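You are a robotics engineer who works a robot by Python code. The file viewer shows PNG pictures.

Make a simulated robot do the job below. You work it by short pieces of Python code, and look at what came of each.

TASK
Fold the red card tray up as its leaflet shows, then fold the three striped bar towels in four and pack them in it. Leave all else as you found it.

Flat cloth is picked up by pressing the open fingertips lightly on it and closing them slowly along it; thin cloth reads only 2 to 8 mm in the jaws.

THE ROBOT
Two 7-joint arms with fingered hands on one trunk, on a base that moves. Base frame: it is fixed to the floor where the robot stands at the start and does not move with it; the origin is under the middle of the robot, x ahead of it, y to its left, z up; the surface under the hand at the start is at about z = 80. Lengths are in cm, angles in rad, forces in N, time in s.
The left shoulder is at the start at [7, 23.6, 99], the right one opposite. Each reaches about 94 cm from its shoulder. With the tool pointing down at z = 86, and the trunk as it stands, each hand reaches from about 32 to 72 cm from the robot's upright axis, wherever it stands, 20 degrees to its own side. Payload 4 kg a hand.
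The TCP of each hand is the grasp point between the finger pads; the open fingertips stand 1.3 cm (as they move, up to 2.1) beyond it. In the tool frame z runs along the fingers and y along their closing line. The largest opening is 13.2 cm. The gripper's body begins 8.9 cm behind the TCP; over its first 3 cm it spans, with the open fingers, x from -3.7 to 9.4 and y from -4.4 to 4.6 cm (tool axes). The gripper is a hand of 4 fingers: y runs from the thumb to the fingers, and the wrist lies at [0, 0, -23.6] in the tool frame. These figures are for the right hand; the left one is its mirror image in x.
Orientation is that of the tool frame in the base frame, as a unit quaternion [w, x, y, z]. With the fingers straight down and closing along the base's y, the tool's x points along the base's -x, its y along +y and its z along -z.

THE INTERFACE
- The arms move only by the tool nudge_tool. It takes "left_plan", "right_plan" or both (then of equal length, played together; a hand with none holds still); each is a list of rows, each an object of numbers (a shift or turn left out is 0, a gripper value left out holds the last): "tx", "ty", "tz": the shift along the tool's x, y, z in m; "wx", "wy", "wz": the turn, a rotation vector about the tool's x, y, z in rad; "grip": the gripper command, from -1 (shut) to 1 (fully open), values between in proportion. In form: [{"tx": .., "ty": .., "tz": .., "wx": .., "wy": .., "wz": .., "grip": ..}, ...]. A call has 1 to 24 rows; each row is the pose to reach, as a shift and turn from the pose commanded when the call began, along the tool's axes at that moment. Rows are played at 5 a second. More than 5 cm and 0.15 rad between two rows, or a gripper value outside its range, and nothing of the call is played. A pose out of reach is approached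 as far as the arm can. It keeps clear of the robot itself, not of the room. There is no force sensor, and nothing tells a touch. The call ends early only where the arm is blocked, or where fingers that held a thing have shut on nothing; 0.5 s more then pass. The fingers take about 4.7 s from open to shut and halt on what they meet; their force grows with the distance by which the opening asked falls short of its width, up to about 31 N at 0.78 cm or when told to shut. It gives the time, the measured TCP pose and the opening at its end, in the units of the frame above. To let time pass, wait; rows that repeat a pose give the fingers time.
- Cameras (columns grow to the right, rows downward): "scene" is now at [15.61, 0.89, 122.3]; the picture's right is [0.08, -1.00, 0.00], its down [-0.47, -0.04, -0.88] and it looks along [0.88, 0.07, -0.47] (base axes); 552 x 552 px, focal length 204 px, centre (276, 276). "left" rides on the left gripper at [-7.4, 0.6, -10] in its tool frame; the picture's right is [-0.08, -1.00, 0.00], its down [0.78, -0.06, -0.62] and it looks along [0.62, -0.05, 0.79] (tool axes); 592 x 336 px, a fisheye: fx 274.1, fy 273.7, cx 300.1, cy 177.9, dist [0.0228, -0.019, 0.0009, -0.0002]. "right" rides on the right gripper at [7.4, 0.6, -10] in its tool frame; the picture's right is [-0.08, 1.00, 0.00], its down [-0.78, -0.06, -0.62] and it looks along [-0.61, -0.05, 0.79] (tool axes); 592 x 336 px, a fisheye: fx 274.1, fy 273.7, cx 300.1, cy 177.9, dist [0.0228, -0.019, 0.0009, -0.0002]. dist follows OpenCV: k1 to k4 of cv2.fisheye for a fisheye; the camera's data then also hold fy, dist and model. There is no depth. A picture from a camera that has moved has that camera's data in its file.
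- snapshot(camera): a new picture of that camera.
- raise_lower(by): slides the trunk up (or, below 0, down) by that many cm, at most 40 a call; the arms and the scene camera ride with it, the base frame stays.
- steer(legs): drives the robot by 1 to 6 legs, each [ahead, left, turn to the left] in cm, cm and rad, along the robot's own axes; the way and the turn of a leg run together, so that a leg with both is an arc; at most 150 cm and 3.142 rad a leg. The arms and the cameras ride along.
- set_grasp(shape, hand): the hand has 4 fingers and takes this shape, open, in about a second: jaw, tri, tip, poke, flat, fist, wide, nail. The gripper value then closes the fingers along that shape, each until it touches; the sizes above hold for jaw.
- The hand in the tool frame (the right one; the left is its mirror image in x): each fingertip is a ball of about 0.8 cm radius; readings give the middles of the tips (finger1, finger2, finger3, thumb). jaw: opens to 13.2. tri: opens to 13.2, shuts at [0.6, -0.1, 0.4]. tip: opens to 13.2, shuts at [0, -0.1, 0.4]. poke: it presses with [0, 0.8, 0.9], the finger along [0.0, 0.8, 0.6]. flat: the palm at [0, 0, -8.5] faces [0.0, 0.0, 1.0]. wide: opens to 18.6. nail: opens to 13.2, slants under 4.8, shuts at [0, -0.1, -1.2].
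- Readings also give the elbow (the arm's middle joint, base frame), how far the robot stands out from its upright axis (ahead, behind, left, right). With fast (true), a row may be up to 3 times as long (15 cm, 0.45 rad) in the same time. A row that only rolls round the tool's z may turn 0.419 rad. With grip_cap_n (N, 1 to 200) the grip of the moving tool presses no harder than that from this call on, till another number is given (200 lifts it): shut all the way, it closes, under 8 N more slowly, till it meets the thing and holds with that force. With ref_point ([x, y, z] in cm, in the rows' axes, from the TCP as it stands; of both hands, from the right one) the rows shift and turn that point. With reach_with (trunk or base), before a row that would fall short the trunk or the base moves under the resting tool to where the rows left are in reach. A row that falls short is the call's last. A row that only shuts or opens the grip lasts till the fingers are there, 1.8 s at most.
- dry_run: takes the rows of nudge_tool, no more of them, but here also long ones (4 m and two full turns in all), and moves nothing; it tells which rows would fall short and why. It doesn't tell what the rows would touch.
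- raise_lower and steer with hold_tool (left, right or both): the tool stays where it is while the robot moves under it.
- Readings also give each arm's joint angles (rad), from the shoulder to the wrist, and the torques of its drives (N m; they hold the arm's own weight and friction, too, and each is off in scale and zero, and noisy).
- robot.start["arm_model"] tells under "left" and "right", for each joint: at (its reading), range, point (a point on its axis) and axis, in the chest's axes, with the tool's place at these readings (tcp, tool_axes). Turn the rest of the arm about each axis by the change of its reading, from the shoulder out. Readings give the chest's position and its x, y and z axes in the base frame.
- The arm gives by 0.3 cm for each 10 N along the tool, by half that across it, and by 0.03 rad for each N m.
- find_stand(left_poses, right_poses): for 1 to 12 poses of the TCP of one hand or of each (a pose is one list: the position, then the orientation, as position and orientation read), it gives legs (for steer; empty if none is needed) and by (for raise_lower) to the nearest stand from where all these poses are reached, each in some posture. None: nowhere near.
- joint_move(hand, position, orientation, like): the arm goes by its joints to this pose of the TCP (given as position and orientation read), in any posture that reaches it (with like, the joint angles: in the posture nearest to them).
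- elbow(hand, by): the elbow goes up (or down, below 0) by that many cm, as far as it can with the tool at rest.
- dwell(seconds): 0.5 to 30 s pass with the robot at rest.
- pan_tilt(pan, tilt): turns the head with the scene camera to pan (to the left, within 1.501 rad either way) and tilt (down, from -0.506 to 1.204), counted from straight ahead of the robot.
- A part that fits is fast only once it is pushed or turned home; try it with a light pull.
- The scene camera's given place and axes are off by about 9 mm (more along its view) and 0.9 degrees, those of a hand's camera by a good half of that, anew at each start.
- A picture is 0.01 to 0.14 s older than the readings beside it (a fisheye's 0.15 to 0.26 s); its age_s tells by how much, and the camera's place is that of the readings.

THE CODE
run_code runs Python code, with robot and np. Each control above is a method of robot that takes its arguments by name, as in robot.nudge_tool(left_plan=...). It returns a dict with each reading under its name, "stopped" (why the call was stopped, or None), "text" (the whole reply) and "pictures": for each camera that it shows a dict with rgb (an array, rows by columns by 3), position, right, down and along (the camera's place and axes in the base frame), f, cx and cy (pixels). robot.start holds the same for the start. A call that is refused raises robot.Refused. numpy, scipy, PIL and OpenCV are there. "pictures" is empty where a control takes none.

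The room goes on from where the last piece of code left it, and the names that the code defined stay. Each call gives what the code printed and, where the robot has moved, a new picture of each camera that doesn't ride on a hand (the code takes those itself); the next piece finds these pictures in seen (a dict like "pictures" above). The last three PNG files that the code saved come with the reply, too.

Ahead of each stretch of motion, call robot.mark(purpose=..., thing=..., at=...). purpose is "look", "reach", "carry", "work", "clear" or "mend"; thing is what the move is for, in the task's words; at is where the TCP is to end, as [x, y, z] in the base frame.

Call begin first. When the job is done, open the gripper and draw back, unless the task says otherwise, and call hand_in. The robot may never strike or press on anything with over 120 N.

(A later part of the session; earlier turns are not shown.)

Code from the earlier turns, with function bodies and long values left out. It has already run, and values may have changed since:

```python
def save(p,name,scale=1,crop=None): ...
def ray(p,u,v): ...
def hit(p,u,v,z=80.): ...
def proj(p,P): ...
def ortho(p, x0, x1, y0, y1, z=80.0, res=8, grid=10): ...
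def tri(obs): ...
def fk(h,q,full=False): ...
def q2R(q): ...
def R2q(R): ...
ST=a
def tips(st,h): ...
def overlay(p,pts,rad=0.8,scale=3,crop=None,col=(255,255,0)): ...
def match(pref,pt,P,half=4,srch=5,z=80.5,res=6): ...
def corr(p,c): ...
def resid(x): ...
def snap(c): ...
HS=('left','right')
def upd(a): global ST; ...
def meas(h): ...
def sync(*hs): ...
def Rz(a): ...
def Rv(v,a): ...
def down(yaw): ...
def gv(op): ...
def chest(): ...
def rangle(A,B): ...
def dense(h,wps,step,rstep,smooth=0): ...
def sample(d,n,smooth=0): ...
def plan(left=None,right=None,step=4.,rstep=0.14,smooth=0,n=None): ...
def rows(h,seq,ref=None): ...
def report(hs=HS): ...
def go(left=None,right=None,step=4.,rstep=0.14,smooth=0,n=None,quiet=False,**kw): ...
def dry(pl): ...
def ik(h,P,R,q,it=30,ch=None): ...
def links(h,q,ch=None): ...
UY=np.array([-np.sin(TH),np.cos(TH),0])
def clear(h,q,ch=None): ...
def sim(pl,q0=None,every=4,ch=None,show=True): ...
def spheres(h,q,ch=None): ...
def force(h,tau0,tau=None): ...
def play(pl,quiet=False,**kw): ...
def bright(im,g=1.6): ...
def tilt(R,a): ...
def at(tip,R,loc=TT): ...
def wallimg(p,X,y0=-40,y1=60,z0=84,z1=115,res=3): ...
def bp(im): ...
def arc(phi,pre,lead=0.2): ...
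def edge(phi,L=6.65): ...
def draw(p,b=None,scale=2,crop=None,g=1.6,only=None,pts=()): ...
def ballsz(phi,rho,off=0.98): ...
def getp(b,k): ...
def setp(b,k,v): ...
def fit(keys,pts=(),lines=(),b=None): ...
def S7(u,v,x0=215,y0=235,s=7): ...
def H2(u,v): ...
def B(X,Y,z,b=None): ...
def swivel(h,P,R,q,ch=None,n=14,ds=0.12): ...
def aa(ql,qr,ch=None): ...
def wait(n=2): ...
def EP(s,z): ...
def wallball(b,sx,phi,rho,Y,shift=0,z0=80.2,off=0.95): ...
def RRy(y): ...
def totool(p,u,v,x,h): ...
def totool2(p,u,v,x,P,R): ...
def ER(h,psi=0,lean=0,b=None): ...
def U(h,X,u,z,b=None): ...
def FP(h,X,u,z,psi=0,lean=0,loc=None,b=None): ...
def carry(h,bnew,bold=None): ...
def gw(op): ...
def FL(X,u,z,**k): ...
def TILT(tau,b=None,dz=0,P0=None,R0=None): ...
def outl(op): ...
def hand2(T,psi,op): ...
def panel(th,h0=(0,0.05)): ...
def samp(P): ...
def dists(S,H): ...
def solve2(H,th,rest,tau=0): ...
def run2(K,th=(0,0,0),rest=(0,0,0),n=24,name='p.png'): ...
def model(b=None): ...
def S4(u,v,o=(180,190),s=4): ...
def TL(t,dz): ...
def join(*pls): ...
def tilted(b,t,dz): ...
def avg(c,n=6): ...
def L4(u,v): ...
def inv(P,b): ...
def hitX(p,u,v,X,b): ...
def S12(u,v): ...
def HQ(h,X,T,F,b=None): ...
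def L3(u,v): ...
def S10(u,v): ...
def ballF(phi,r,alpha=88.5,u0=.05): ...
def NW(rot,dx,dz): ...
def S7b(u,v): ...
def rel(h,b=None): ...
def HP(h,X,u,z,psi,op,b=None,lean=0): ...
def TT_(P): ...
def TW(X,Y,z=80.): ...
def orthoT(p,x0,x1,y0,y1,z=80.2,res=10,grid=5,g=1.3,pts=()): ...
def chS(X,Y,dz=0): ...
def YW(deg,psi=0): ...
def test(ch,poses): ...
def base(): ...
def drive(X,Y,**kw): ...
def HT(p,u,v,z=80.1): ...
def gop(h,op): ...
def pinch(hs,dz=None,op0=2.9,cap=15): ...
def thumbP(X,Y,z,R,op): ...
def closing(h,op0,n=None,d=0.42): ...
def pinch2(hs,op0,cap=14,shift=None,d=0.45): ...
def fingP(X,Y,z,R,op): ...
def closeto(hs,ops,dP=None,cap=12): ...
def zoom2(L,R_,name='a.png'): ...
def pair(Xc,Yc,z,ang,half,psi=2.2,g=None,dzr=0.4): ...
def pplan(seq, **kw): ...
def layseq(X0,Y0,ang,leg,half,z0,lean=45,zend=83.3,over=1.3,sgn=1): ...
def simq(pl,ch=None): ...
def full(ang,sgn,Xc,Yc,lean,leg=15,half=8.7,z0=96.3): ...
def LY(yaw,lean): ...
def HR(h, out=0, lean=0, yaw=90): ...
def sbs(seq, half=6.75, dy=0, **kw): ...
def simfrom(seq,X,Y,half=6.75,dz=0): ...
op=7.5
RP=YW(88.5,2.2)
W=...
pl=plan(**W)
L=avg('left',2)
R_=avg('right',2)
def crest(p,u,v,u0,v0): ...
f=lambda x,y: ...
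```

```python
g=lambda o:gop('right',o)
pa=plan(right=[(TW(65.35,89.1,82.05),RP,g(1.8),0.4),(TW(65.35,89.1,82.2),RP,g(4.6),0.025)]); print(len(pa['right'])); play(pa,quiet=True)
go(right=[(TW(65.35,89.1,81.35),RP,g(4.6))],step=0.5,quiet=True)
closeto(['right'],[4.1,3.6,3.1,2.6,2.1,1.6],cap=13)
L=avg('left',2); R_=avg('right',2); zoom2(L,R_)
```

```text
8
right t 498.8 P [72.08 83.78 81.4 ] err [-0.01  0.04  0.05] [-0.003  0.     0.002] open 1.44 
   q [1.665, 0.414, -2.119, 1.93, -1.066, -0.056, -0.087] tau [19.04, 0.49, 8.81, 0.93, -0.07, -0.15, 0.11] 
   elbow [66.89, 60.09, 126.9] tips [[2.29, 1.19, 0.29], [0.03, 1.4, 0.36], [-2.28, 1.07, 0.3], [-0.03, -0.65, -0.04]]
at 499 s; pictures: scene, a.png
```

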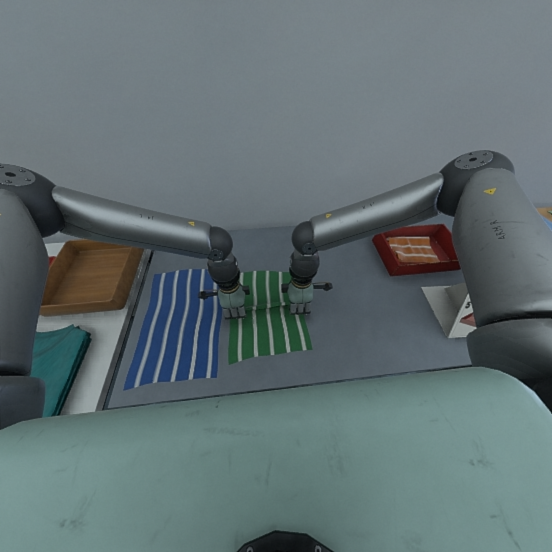

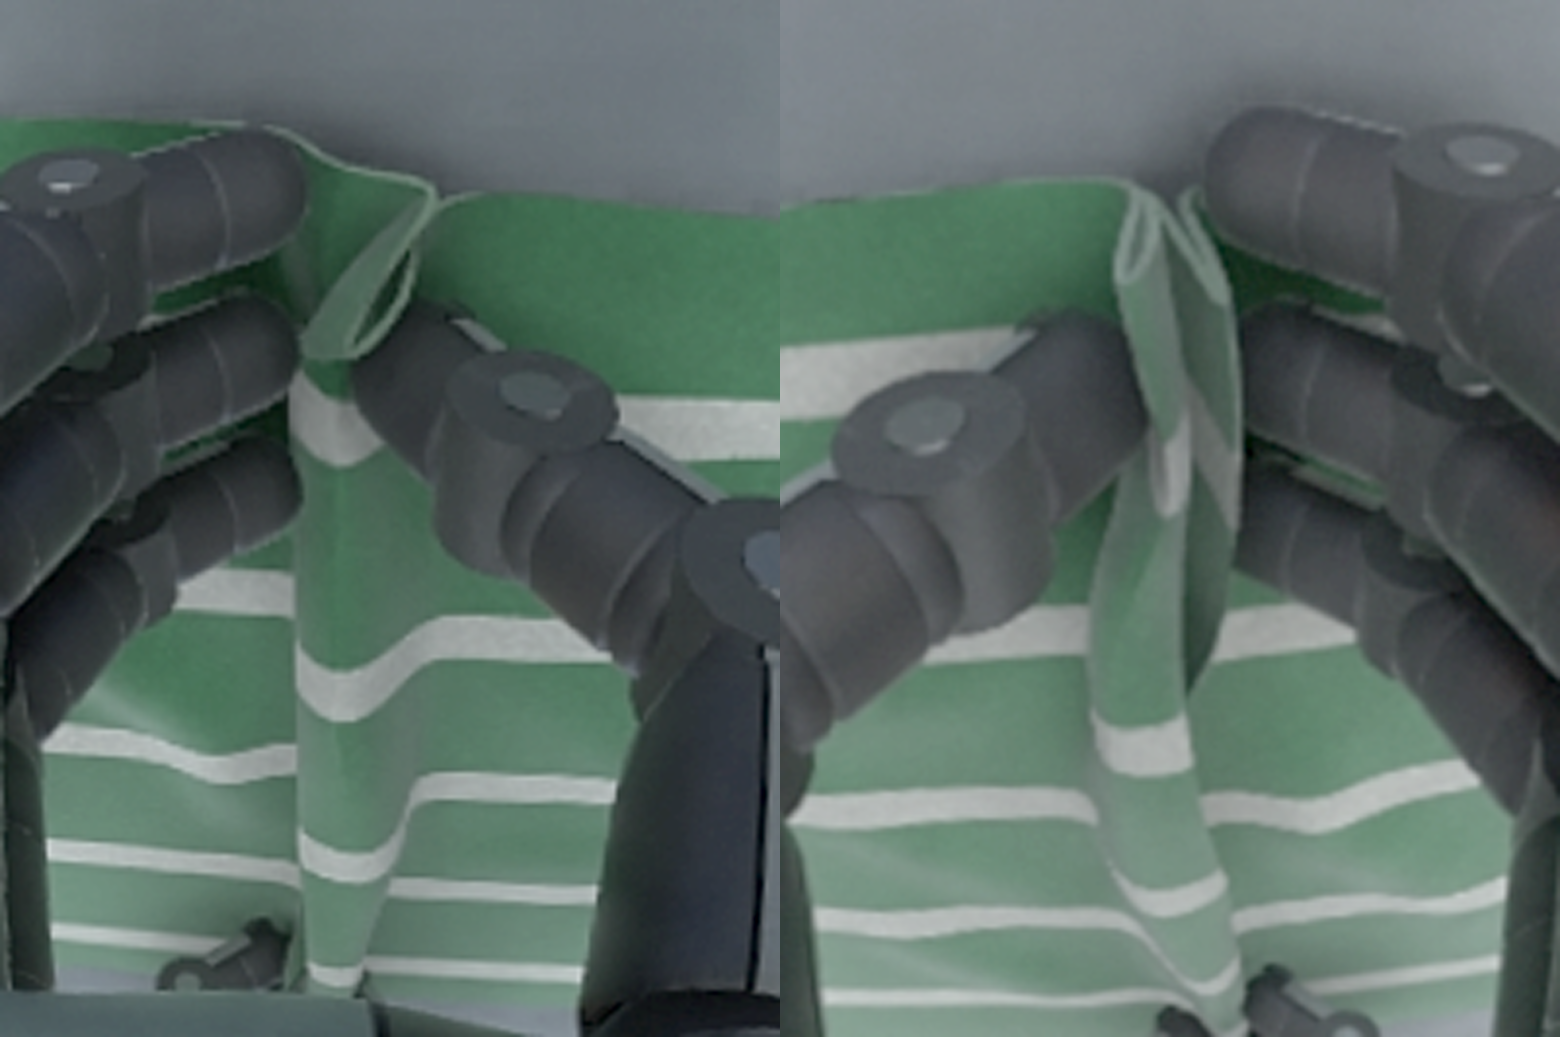

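```python
g=lambda o:gop('left',o)
pa=plan(left=[(TW(65.95,109.4,81.7),RP,g(1.8),0.4),(TW(65.95,109.4,81.85),RP,g(4.6),0.025)]); play(pa,quiet=True)
go(left=[(TW(65.95,109.4,81.0),RP,g(4.6))],step=0.5,quiet=True)
closeto(['left'],[4.1,3.6,3.1,2.6,2.1,1.6],cap=13)
L0=avg('left',2); R0=avg('right',2); zoom2(L0,R0,'a.png')
closeto(HS,[1.0,0.5,0,0,0],dP={'left':-0.35*UY+[0,0,0.15],'right':0.35*UY+[0,0,0.15]},cap=13)
go(left=[(TW(65.95,108.9,87.0),RP,-1)],right=[(TW(65.35,89.6,87.4),RP,-1)],step=1.5)
L=avg('left',2); R_=avg('right',2); zoom2(L,R_,'b.png'); p=avg('scene',2)
save(np.hstack([orthoT(q,45,88,80,120,80.2,12) for q in (L,p,R_)]),'c.png')
```

```text
left t 506.6 P [ 74.26 103.97  81.09] err [-0.01  0.04  0.09] [-0.002  0.001  0.002] open 1.49 
   q [1.689, 0.347, -2.161, 1.895, -1.016, -0.024, -0.091] tau [17.53, 0.42, 7.43, -1.06, 0.06, 0.03, -0.08] 
   elbow [73.41, 127.8, 127.7] tips [[-2.31, 1.14, 0.29], [0.02, 1.58, 0.44], [2.31, 1.17, 0.38], [0.02, -0.92, 0.03]]
left t 508.8 P [ 74.32 103.69  81.23] err [0.07 0.11 0.08] [-0.002  0.001  0.002] open 0.79 
   q [1.691, 0.34, -2.155, 1.894, -1.019, -0.021, -0.084] tau [17.33, -0.39, 7.98, -1.05, 0.13, 0.14, -0.01] 
   elbow [73.49, 127.5, 127.7] tips [[-2.25, 0.85, 0.32], [-0.04, 1.57, 0.63], [2.34, 0.59, 0.37], [-0.04, -0.82, 0.09]]
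right t 508.8 P [72.13 84.09 81.54] err [0.01 0.   0.04] [-0.005  0.002  0.002] open 0.6 
   q [1.667, 0.407, -2.115, 1.929, -1.072, -0.052, -0.08] tau [19.1, 0.55, 9.17, 1.25, 0.01, -0.1, 0.07] 
   elbow [66.98, 60.29, 127.0] tips [[2.22, 0.73, 0.29], [-0.1, 1.31, 0.39], [-2.29, 0.52, 0.28], [-0.06, -0.54, 0.12]]
left t 510.0 P [ 74.29 103.45  86.98] err [ 0.05  0.02 -0.02] [-0.004 -0.003  0.001] open 0.4 
   q [1.813, 0.37, -2.1, 1.981, -1.079, 0.073, -0.026] tau [17.42, 0.25, 8.4, -1.56, -0.12, 0.17, -0.09] 
   elbow [72.71, 128.5, 131.72] tips [[-2.31, 0.47, 0.34], [-0.02, 1.52, 0.6], [2.21, 0.37, 0.27], [0.0, -0.36, -0.06]]
right t 510.0 P [72.23 84.19 87.45] err [ 0.1  -0.05  0.05] [-0.005 -0.001  0.002] open 0.49 
   q [1.798, 0.431, -2.065, 2.018, -1.133, 0.052, -0.017] tau [19.06, 0.39, 9.18, 0.12, -0.02, 0.1, 0.0] 
   elbow [66.21, 59.6, 131.09] tips [[2.28, 0.61, 0.3], [-0.02, 1.32, 0.57], [-2.32, 0.45, 0.21], [-0.06, -0.54, 0.12]]
at 510 s; pictures: scene, a.png, b.png, c.png
```

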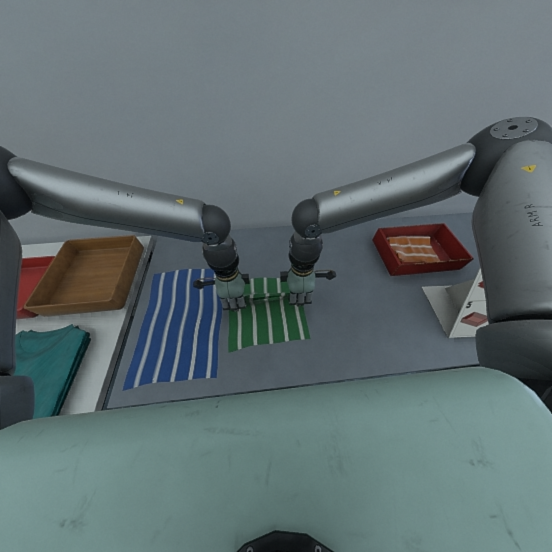

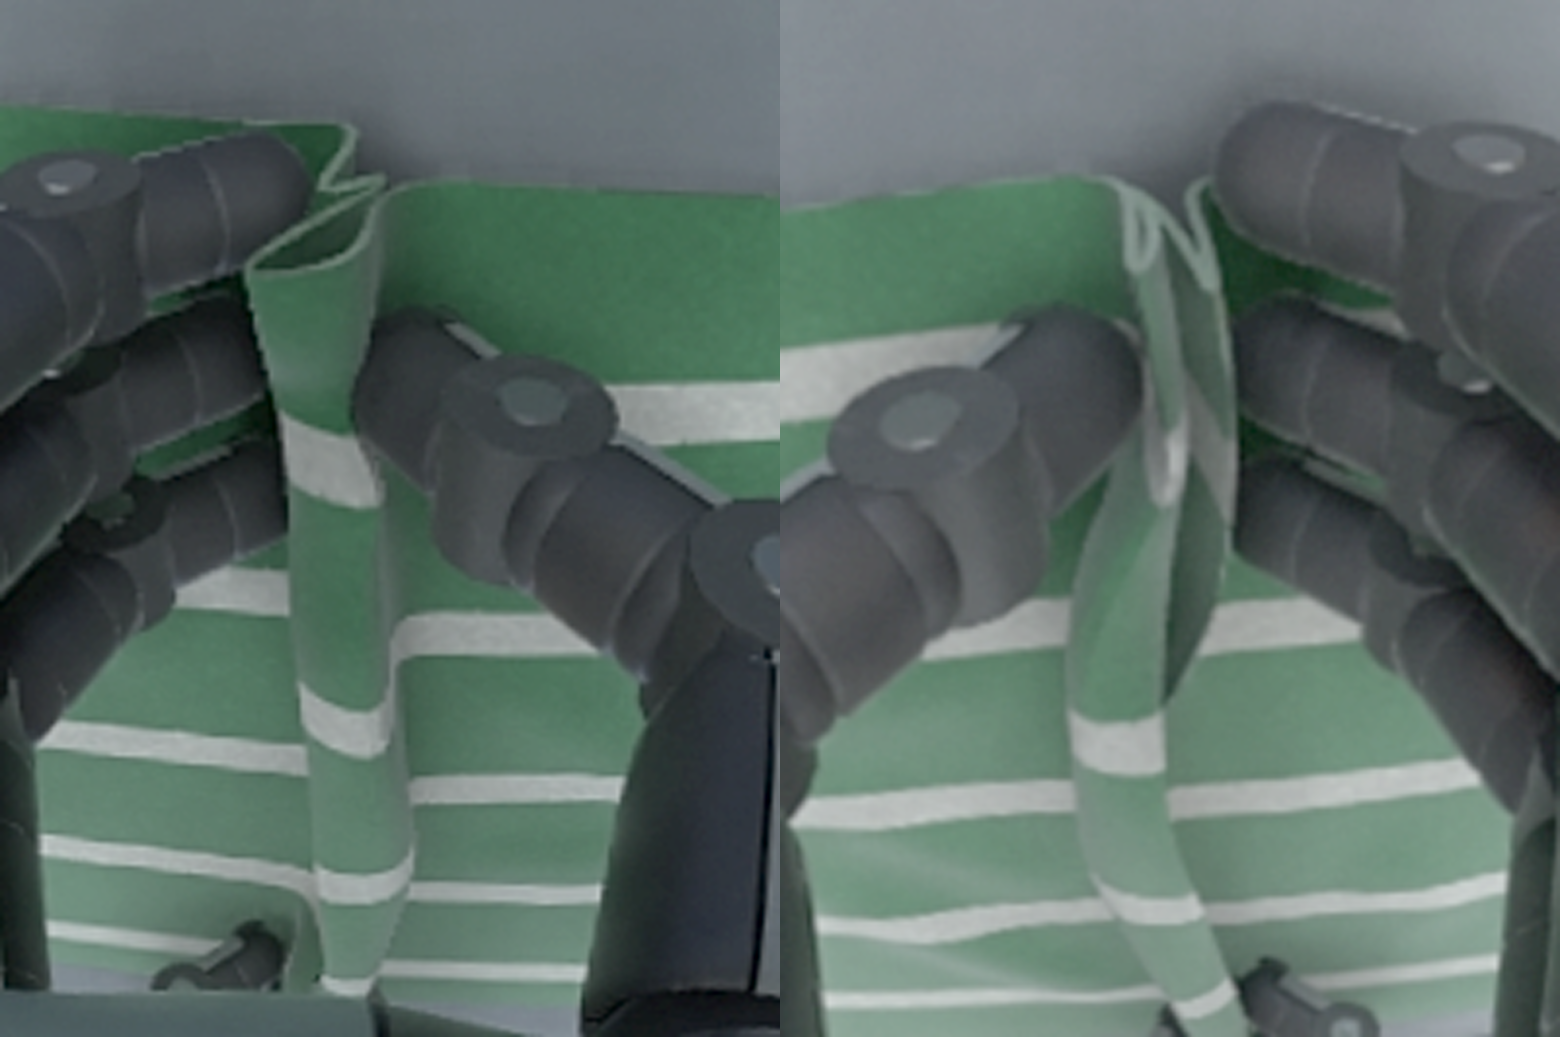

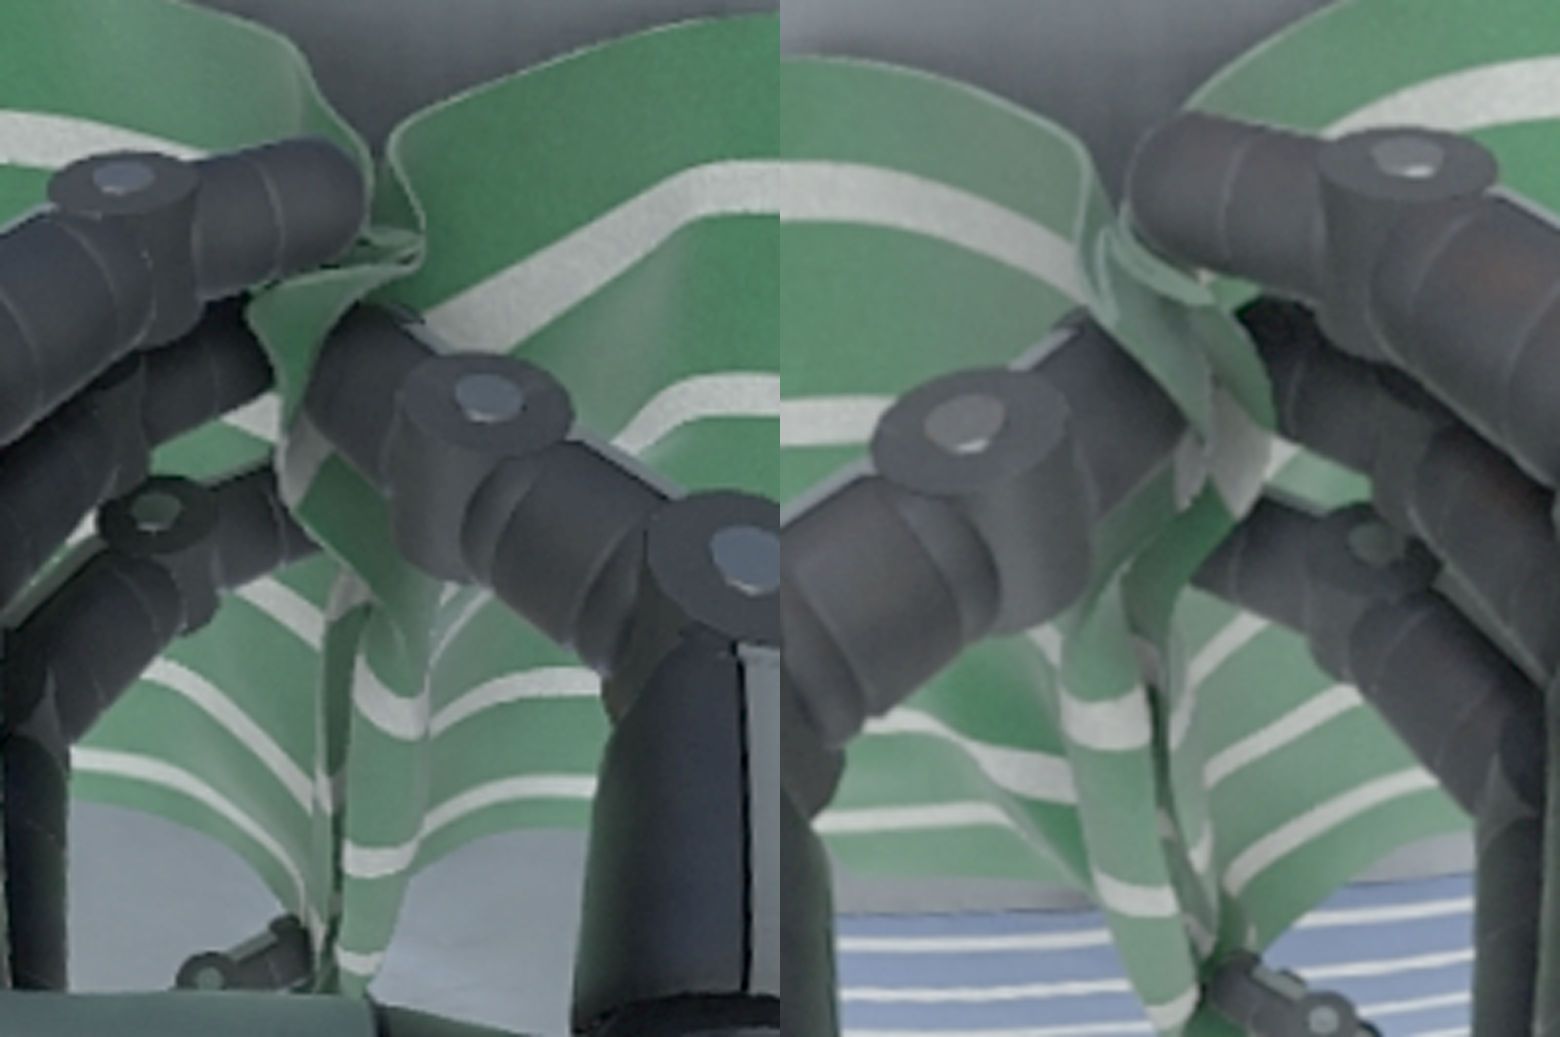

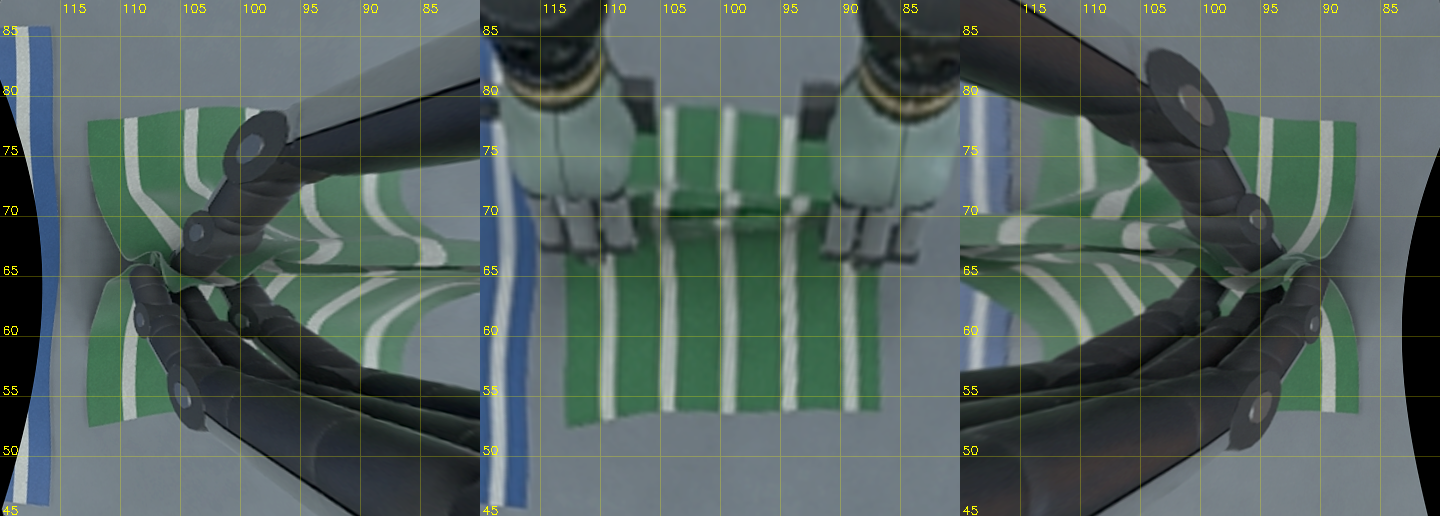

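```python
robot.mark(purpose='work',thing='green striped bar towel (hang it folded in half and turn it)',at=TW(63.5,86,99.3).tolist())
seq=[(65.6,99.2,94,-1.5,9.6,2.2,None,2.0),(65.5,99,98.8,0,9.6,2.2,None,2.0)]+[(65.5-2*f,99-13*f,99.5,90*f,9.55,2.2,None,2.4) for f in np.arange(1,7)/6]
pl=pplan(seq,rstep=0.11,smooth=1); me,mm,mc,mg,q=simq(pl); print(len(pl['left']),me,mm,mc); ok=play(pl)
p=avg('scene',3); L=avg('left',2); R_=avg('right',2)
save(bright(p,1.3),'a.png',8,(240,235,345,365)); save(bright(L,1.3),'b.png',2); save(bright(R_,1.5),'c.png',2)
```

```text
21 2.1738662063097494e-06 6.151659610475647 [27.77201462 25.78665722 16.11443968]
left t 515.3 P [60.49 81.56 99.53] err [0.   0.03 0.03] [-0.004  0.003 -0.002] open 0.11 
   q [1.951, -0.182, -1.679, 1.897, -1.241, 0.272, 2.117] tau [14.91, 3.96, 9.71, -2.52, 0.1, 0.01, -0.01] 
   elbow [69.6, 109.29, 137.61] tips [[-2.38, 0.36, 0.28], [-0.01, 1.43, 0.71], [2.3, 0.3, 0.26], [-0.05, -0.34, 0.16]]
right t 515.3 P [79.57 80.01 99.96] err [ 0.04 -0.04  0.06] [ 0.001  0.004 -0.002] open 0.04 
   q [2.162, 0.41, -2.194, 1.883, -1.107, 0.398, -1.756] tau [19.91, 0.45, 9.15, -2.45, -0.12, -0.02, 0.1] 
   elbow [62.39, 60.5, 142.3] tips [[2.3, 0.38, 0.3], [0.05, 1.39, 0.58], [-2.35, 0.23, 0.31], [-0.01, -0.43, 0.12]]
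at 517 s; pictures: scene, a.png, b.png, c.png
```

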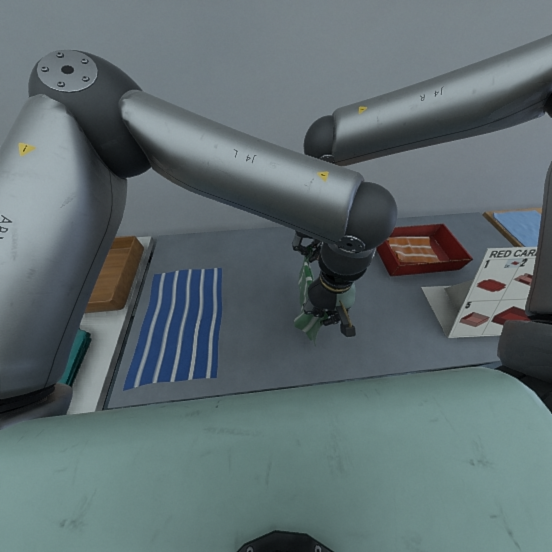

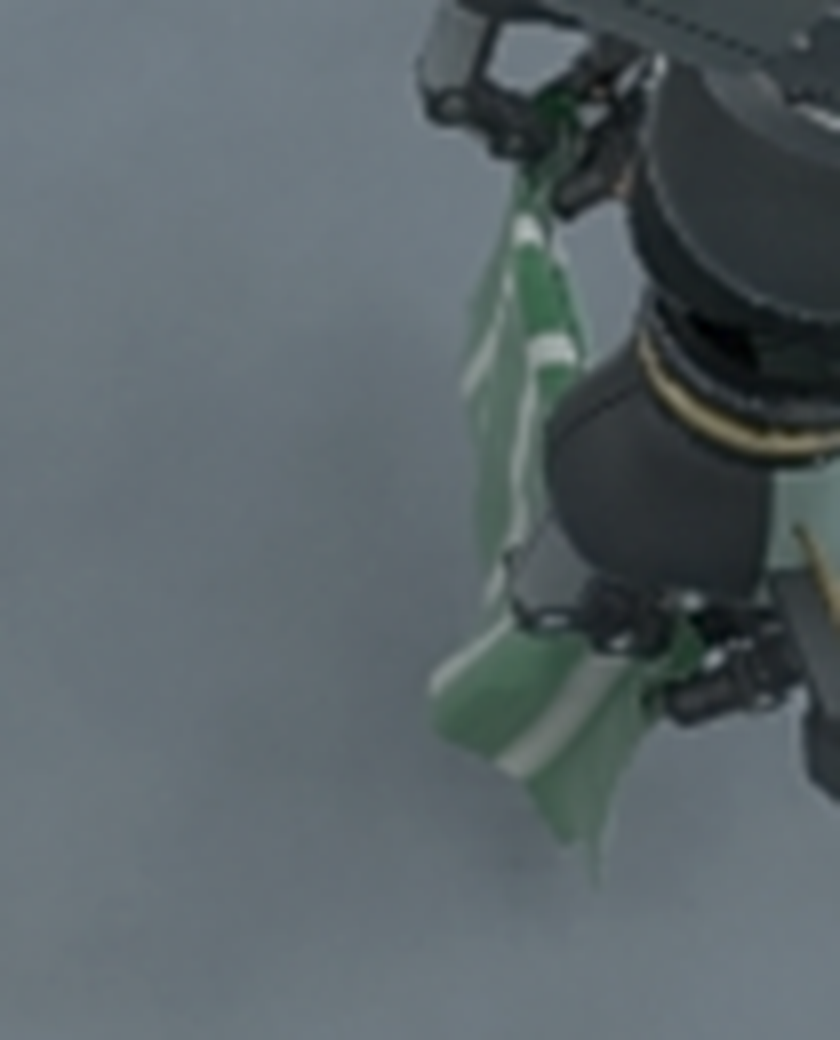

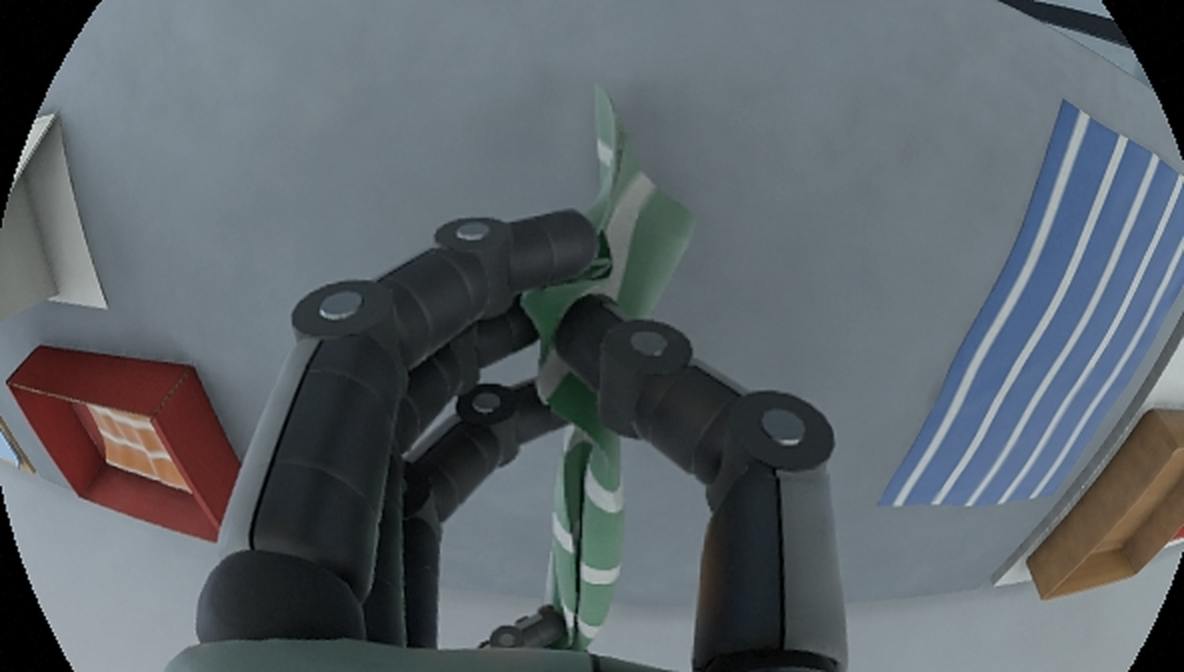

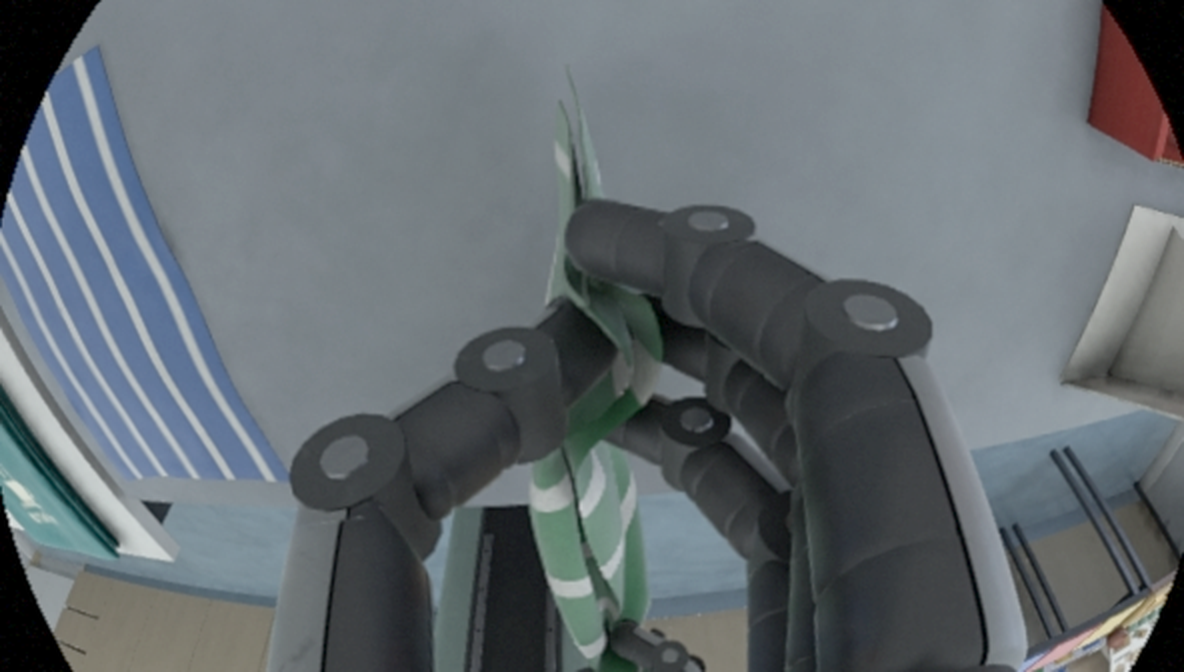

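```python
go(left=[(TW(53.45,86.3,98.8),YW(184,3),-1)],right=[(TW(73.45,86.3,99.2),YW(180,3),-1)],step=0.5)
p=avg('scene',3); L=avg('left',2); R_=avg('right',2)
save(bright(p,1.3),'a.png',8,(240,235,345,365)); save(bright(L,1.3),'b.png',2)
```

```text
left t 517.3 P [60.11 82.02 98.83] err [0.1  0.15 0.03] [-0.002 -0.004  0.002] open 0.11 
   q [1.929, -0.173, -1.679, 1.932, -1.243, 0.23, 2.213] tau [13.75, 2.23, 10.14, -2.38, 0.54, 0.55, 0.01] 
   elbow [70.0, 109.62, 136.99] tips [[-2.38, 0.36, 0.28], [-0.01, 1.43, 0.71], [2.3, 0.3, 0.26], [-0.05, -0.34, 0.16]]
right t 517.3 P [79.98 80.35 99.2 ] err [0.03 0.04 0.  ] [ 0.001  0.006 -0.002] open 0.04 
   q [2.143, 0.384, -2.197, 1.862, -1.105, 0.389, -1.754] tau [21.52, 1.62, 9.07, -3.23, -0.04, -0.68, 0.05] 
   elbow [63.0, 61.29, 141.9] tips [[2.3, 0.38, 0.3], [0.05, 1.39, 0.58], [-2.35, 0.23, 0.31], [-0.04, -0.4, 0.19]]
at 518 s; pictures: scene, a.png, b.png
```

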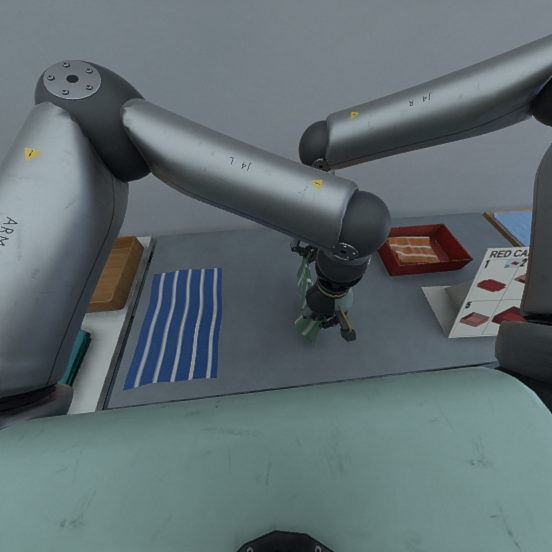

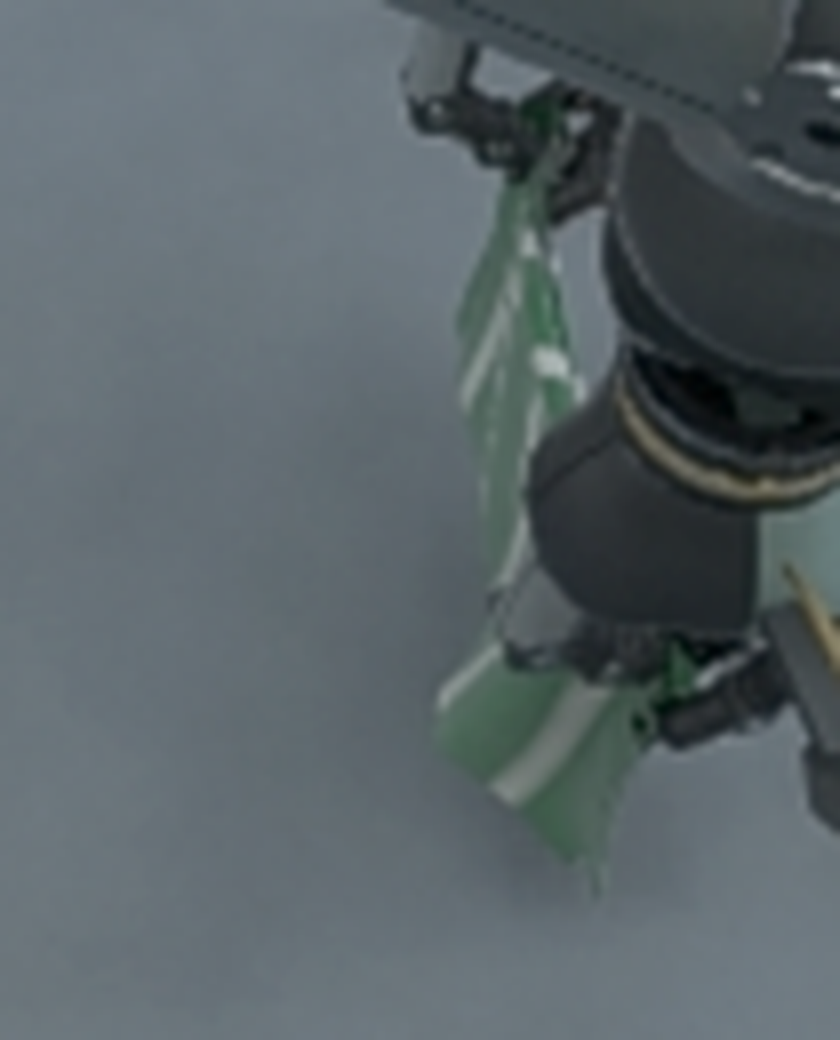

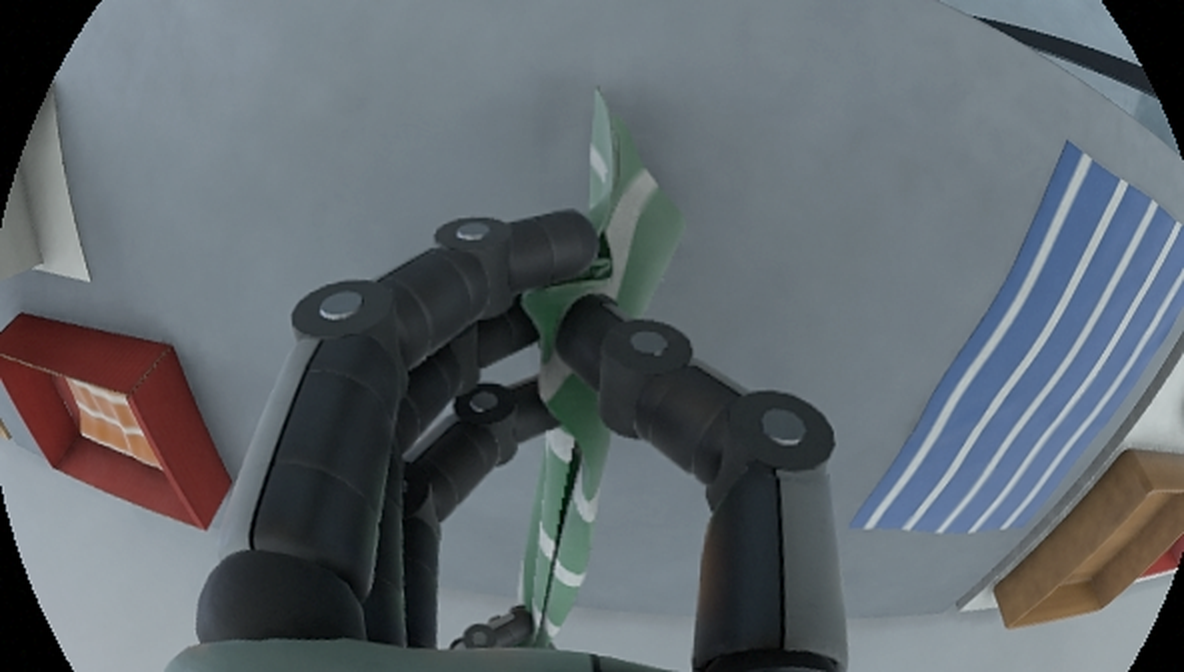

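```python
robot.mark(purpose='work',thing='green striped bar towel (lay it down folded in half)',at=TW(63.5,105,83.5).tolist())
path=[(88.6,96.4,6),(92,94.4,9),(97,89.8,12),(102.6,85.3,16),(105.2,83.4,17)]
pl=plan(left=[(TW(53.55,Y,z),LY(184,l),-1,1.6) for Y,z,l in path],right=[(TW(73.4,Y,z+.4),LY(180,l),-1,1.6) for Y,z,l in path],rstep=0.11,smooth=1)
me,mm,mc,mg,q=simq(pl); print(me,mm,mc,q['right'])
ok=play(pl)
p=avg('scene',3); L=avg('left',2); R_=avg('right',2)
save(np.hstack([orthoT(q,44,84,78,118,80.2,12) for q in (L,p,R_)]),'a.png')
save(bright(L,1.3),'b.png',2); save(bright(R_,1.5),'c.png',2)
```

```text
8.022519298987138e-06 2.8364485393022214 [36.91352877 25.40951754 10.07474588] [ 1.70434899 -0.40143    -2.29095985  1.09795164 -1.23023266  0.42571256 -1.6810136 ]
left t 521.6 P [ 61.59 100.94  83.37] err [ 0.01  0.23 -0.03] [-0.001 -0.    -0.002] open 0.12 
   q [1.581, 0.559, -2.086, 2.349, -0.871, -0.377, 1.686] tau [13.64, -0.7, 6.8, 1.61, 0.63, 0.69, -0.05] 
   elbow [71.41, 134.71, 124.11] tips [[-2.38, 0.36, 0.28], [-0.03, 1.42, 0.72], [2.27, 0.36, 0.31], [-0.05, -0.34, 0.16]]
right t 521.6 P [81.37 99.41 83.79] err [-0.    0.25 -0.01] [ 0.004  0.002 -0.001] open 0.02 
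   q [1.71, -0.391, -2.274, 1.119, -1.232, 0.414, -1.67] tau [21.38, 3.42, 6.0, -3.71, -0.55, -0.61, 0.04] 
   elbow [67.61, 87.1, 127.71] tips [[2.3, 0.38, 0.3], [0.05, 1.39, 0.58], [-2.34, 0.4, 0.27], [0.06, -0.36, 0.13]]
at 522 s; pictures: scene, a.png, b.png, c.png
```

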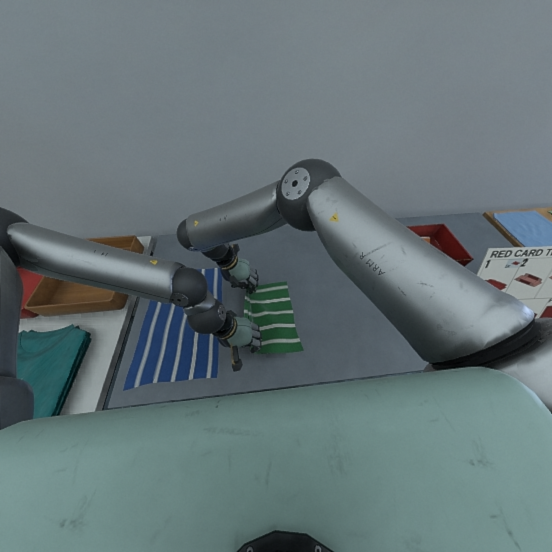

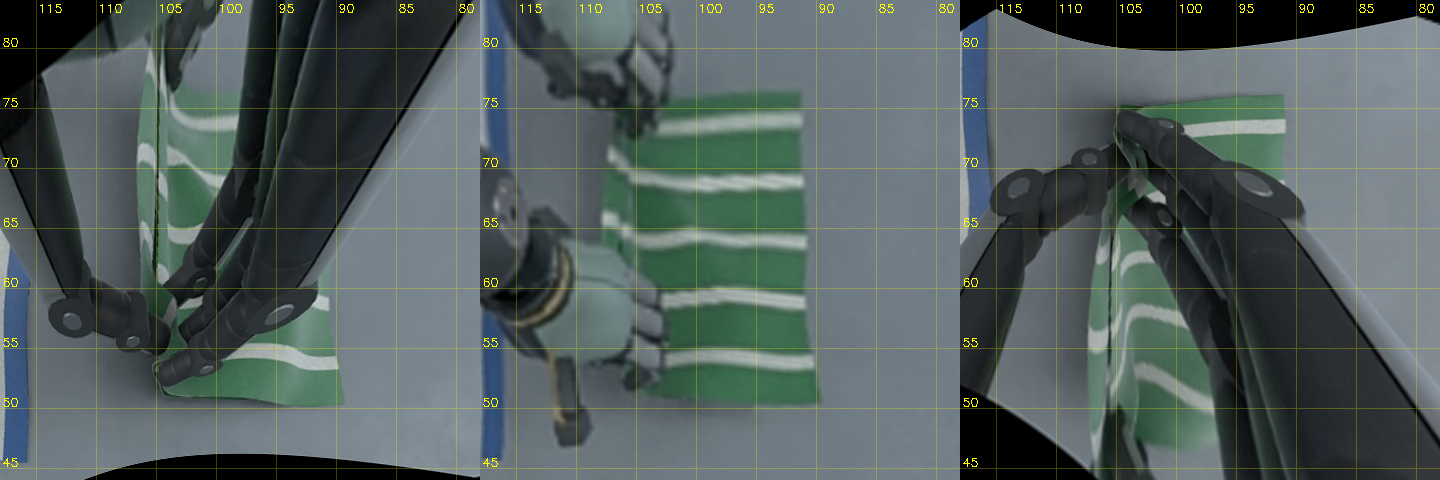

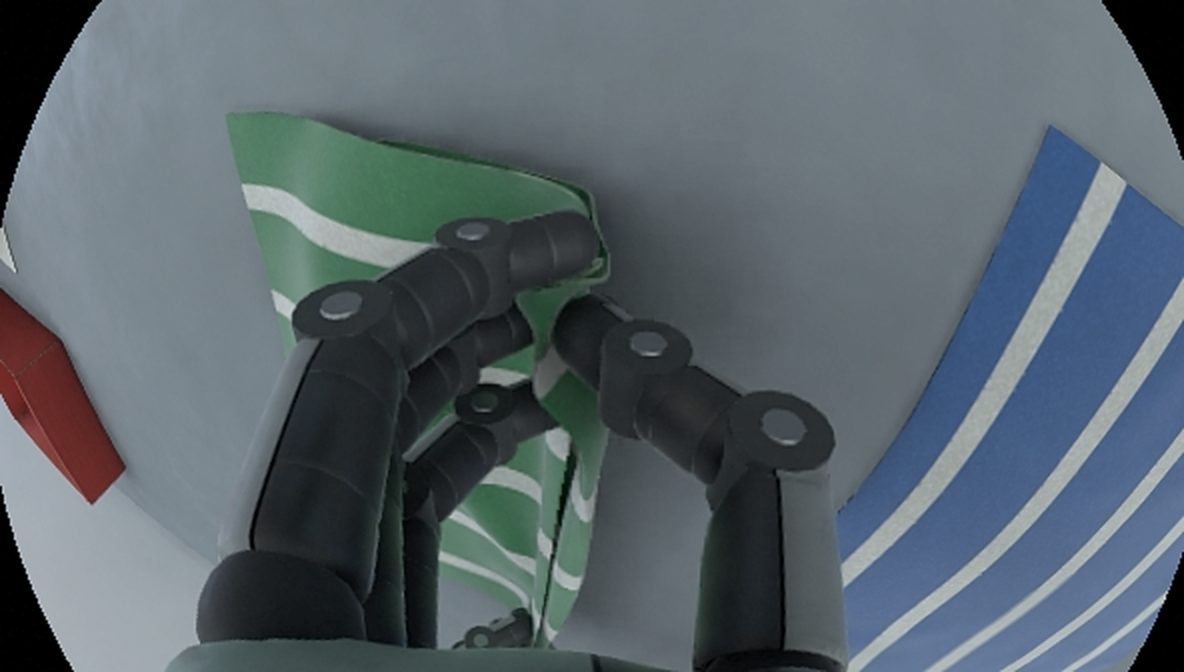

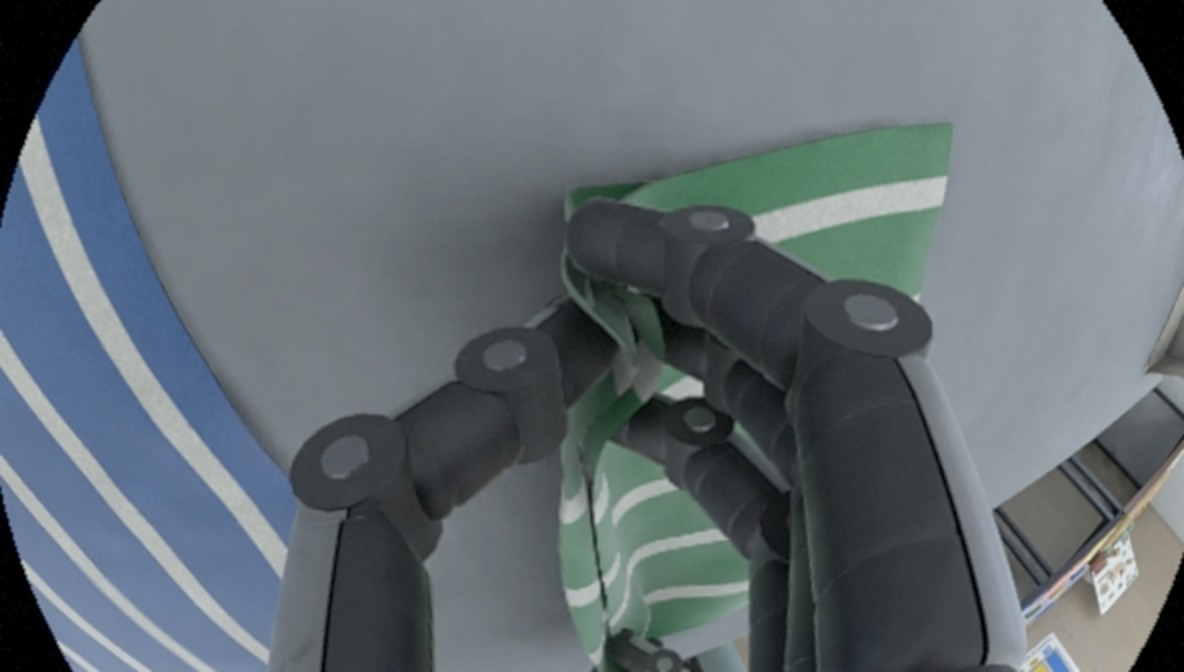

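```python
save(bright(L,1.7),'a.png',7,(100,40,315,190)); save(bright(p,1.6),'b.png',12,(230,275,315,365)); save(bright(R_,1.8),'c.png',6,(270,50,490,336))
```

```text
at 522 s; pictures: a.png, b.png, c.png
```

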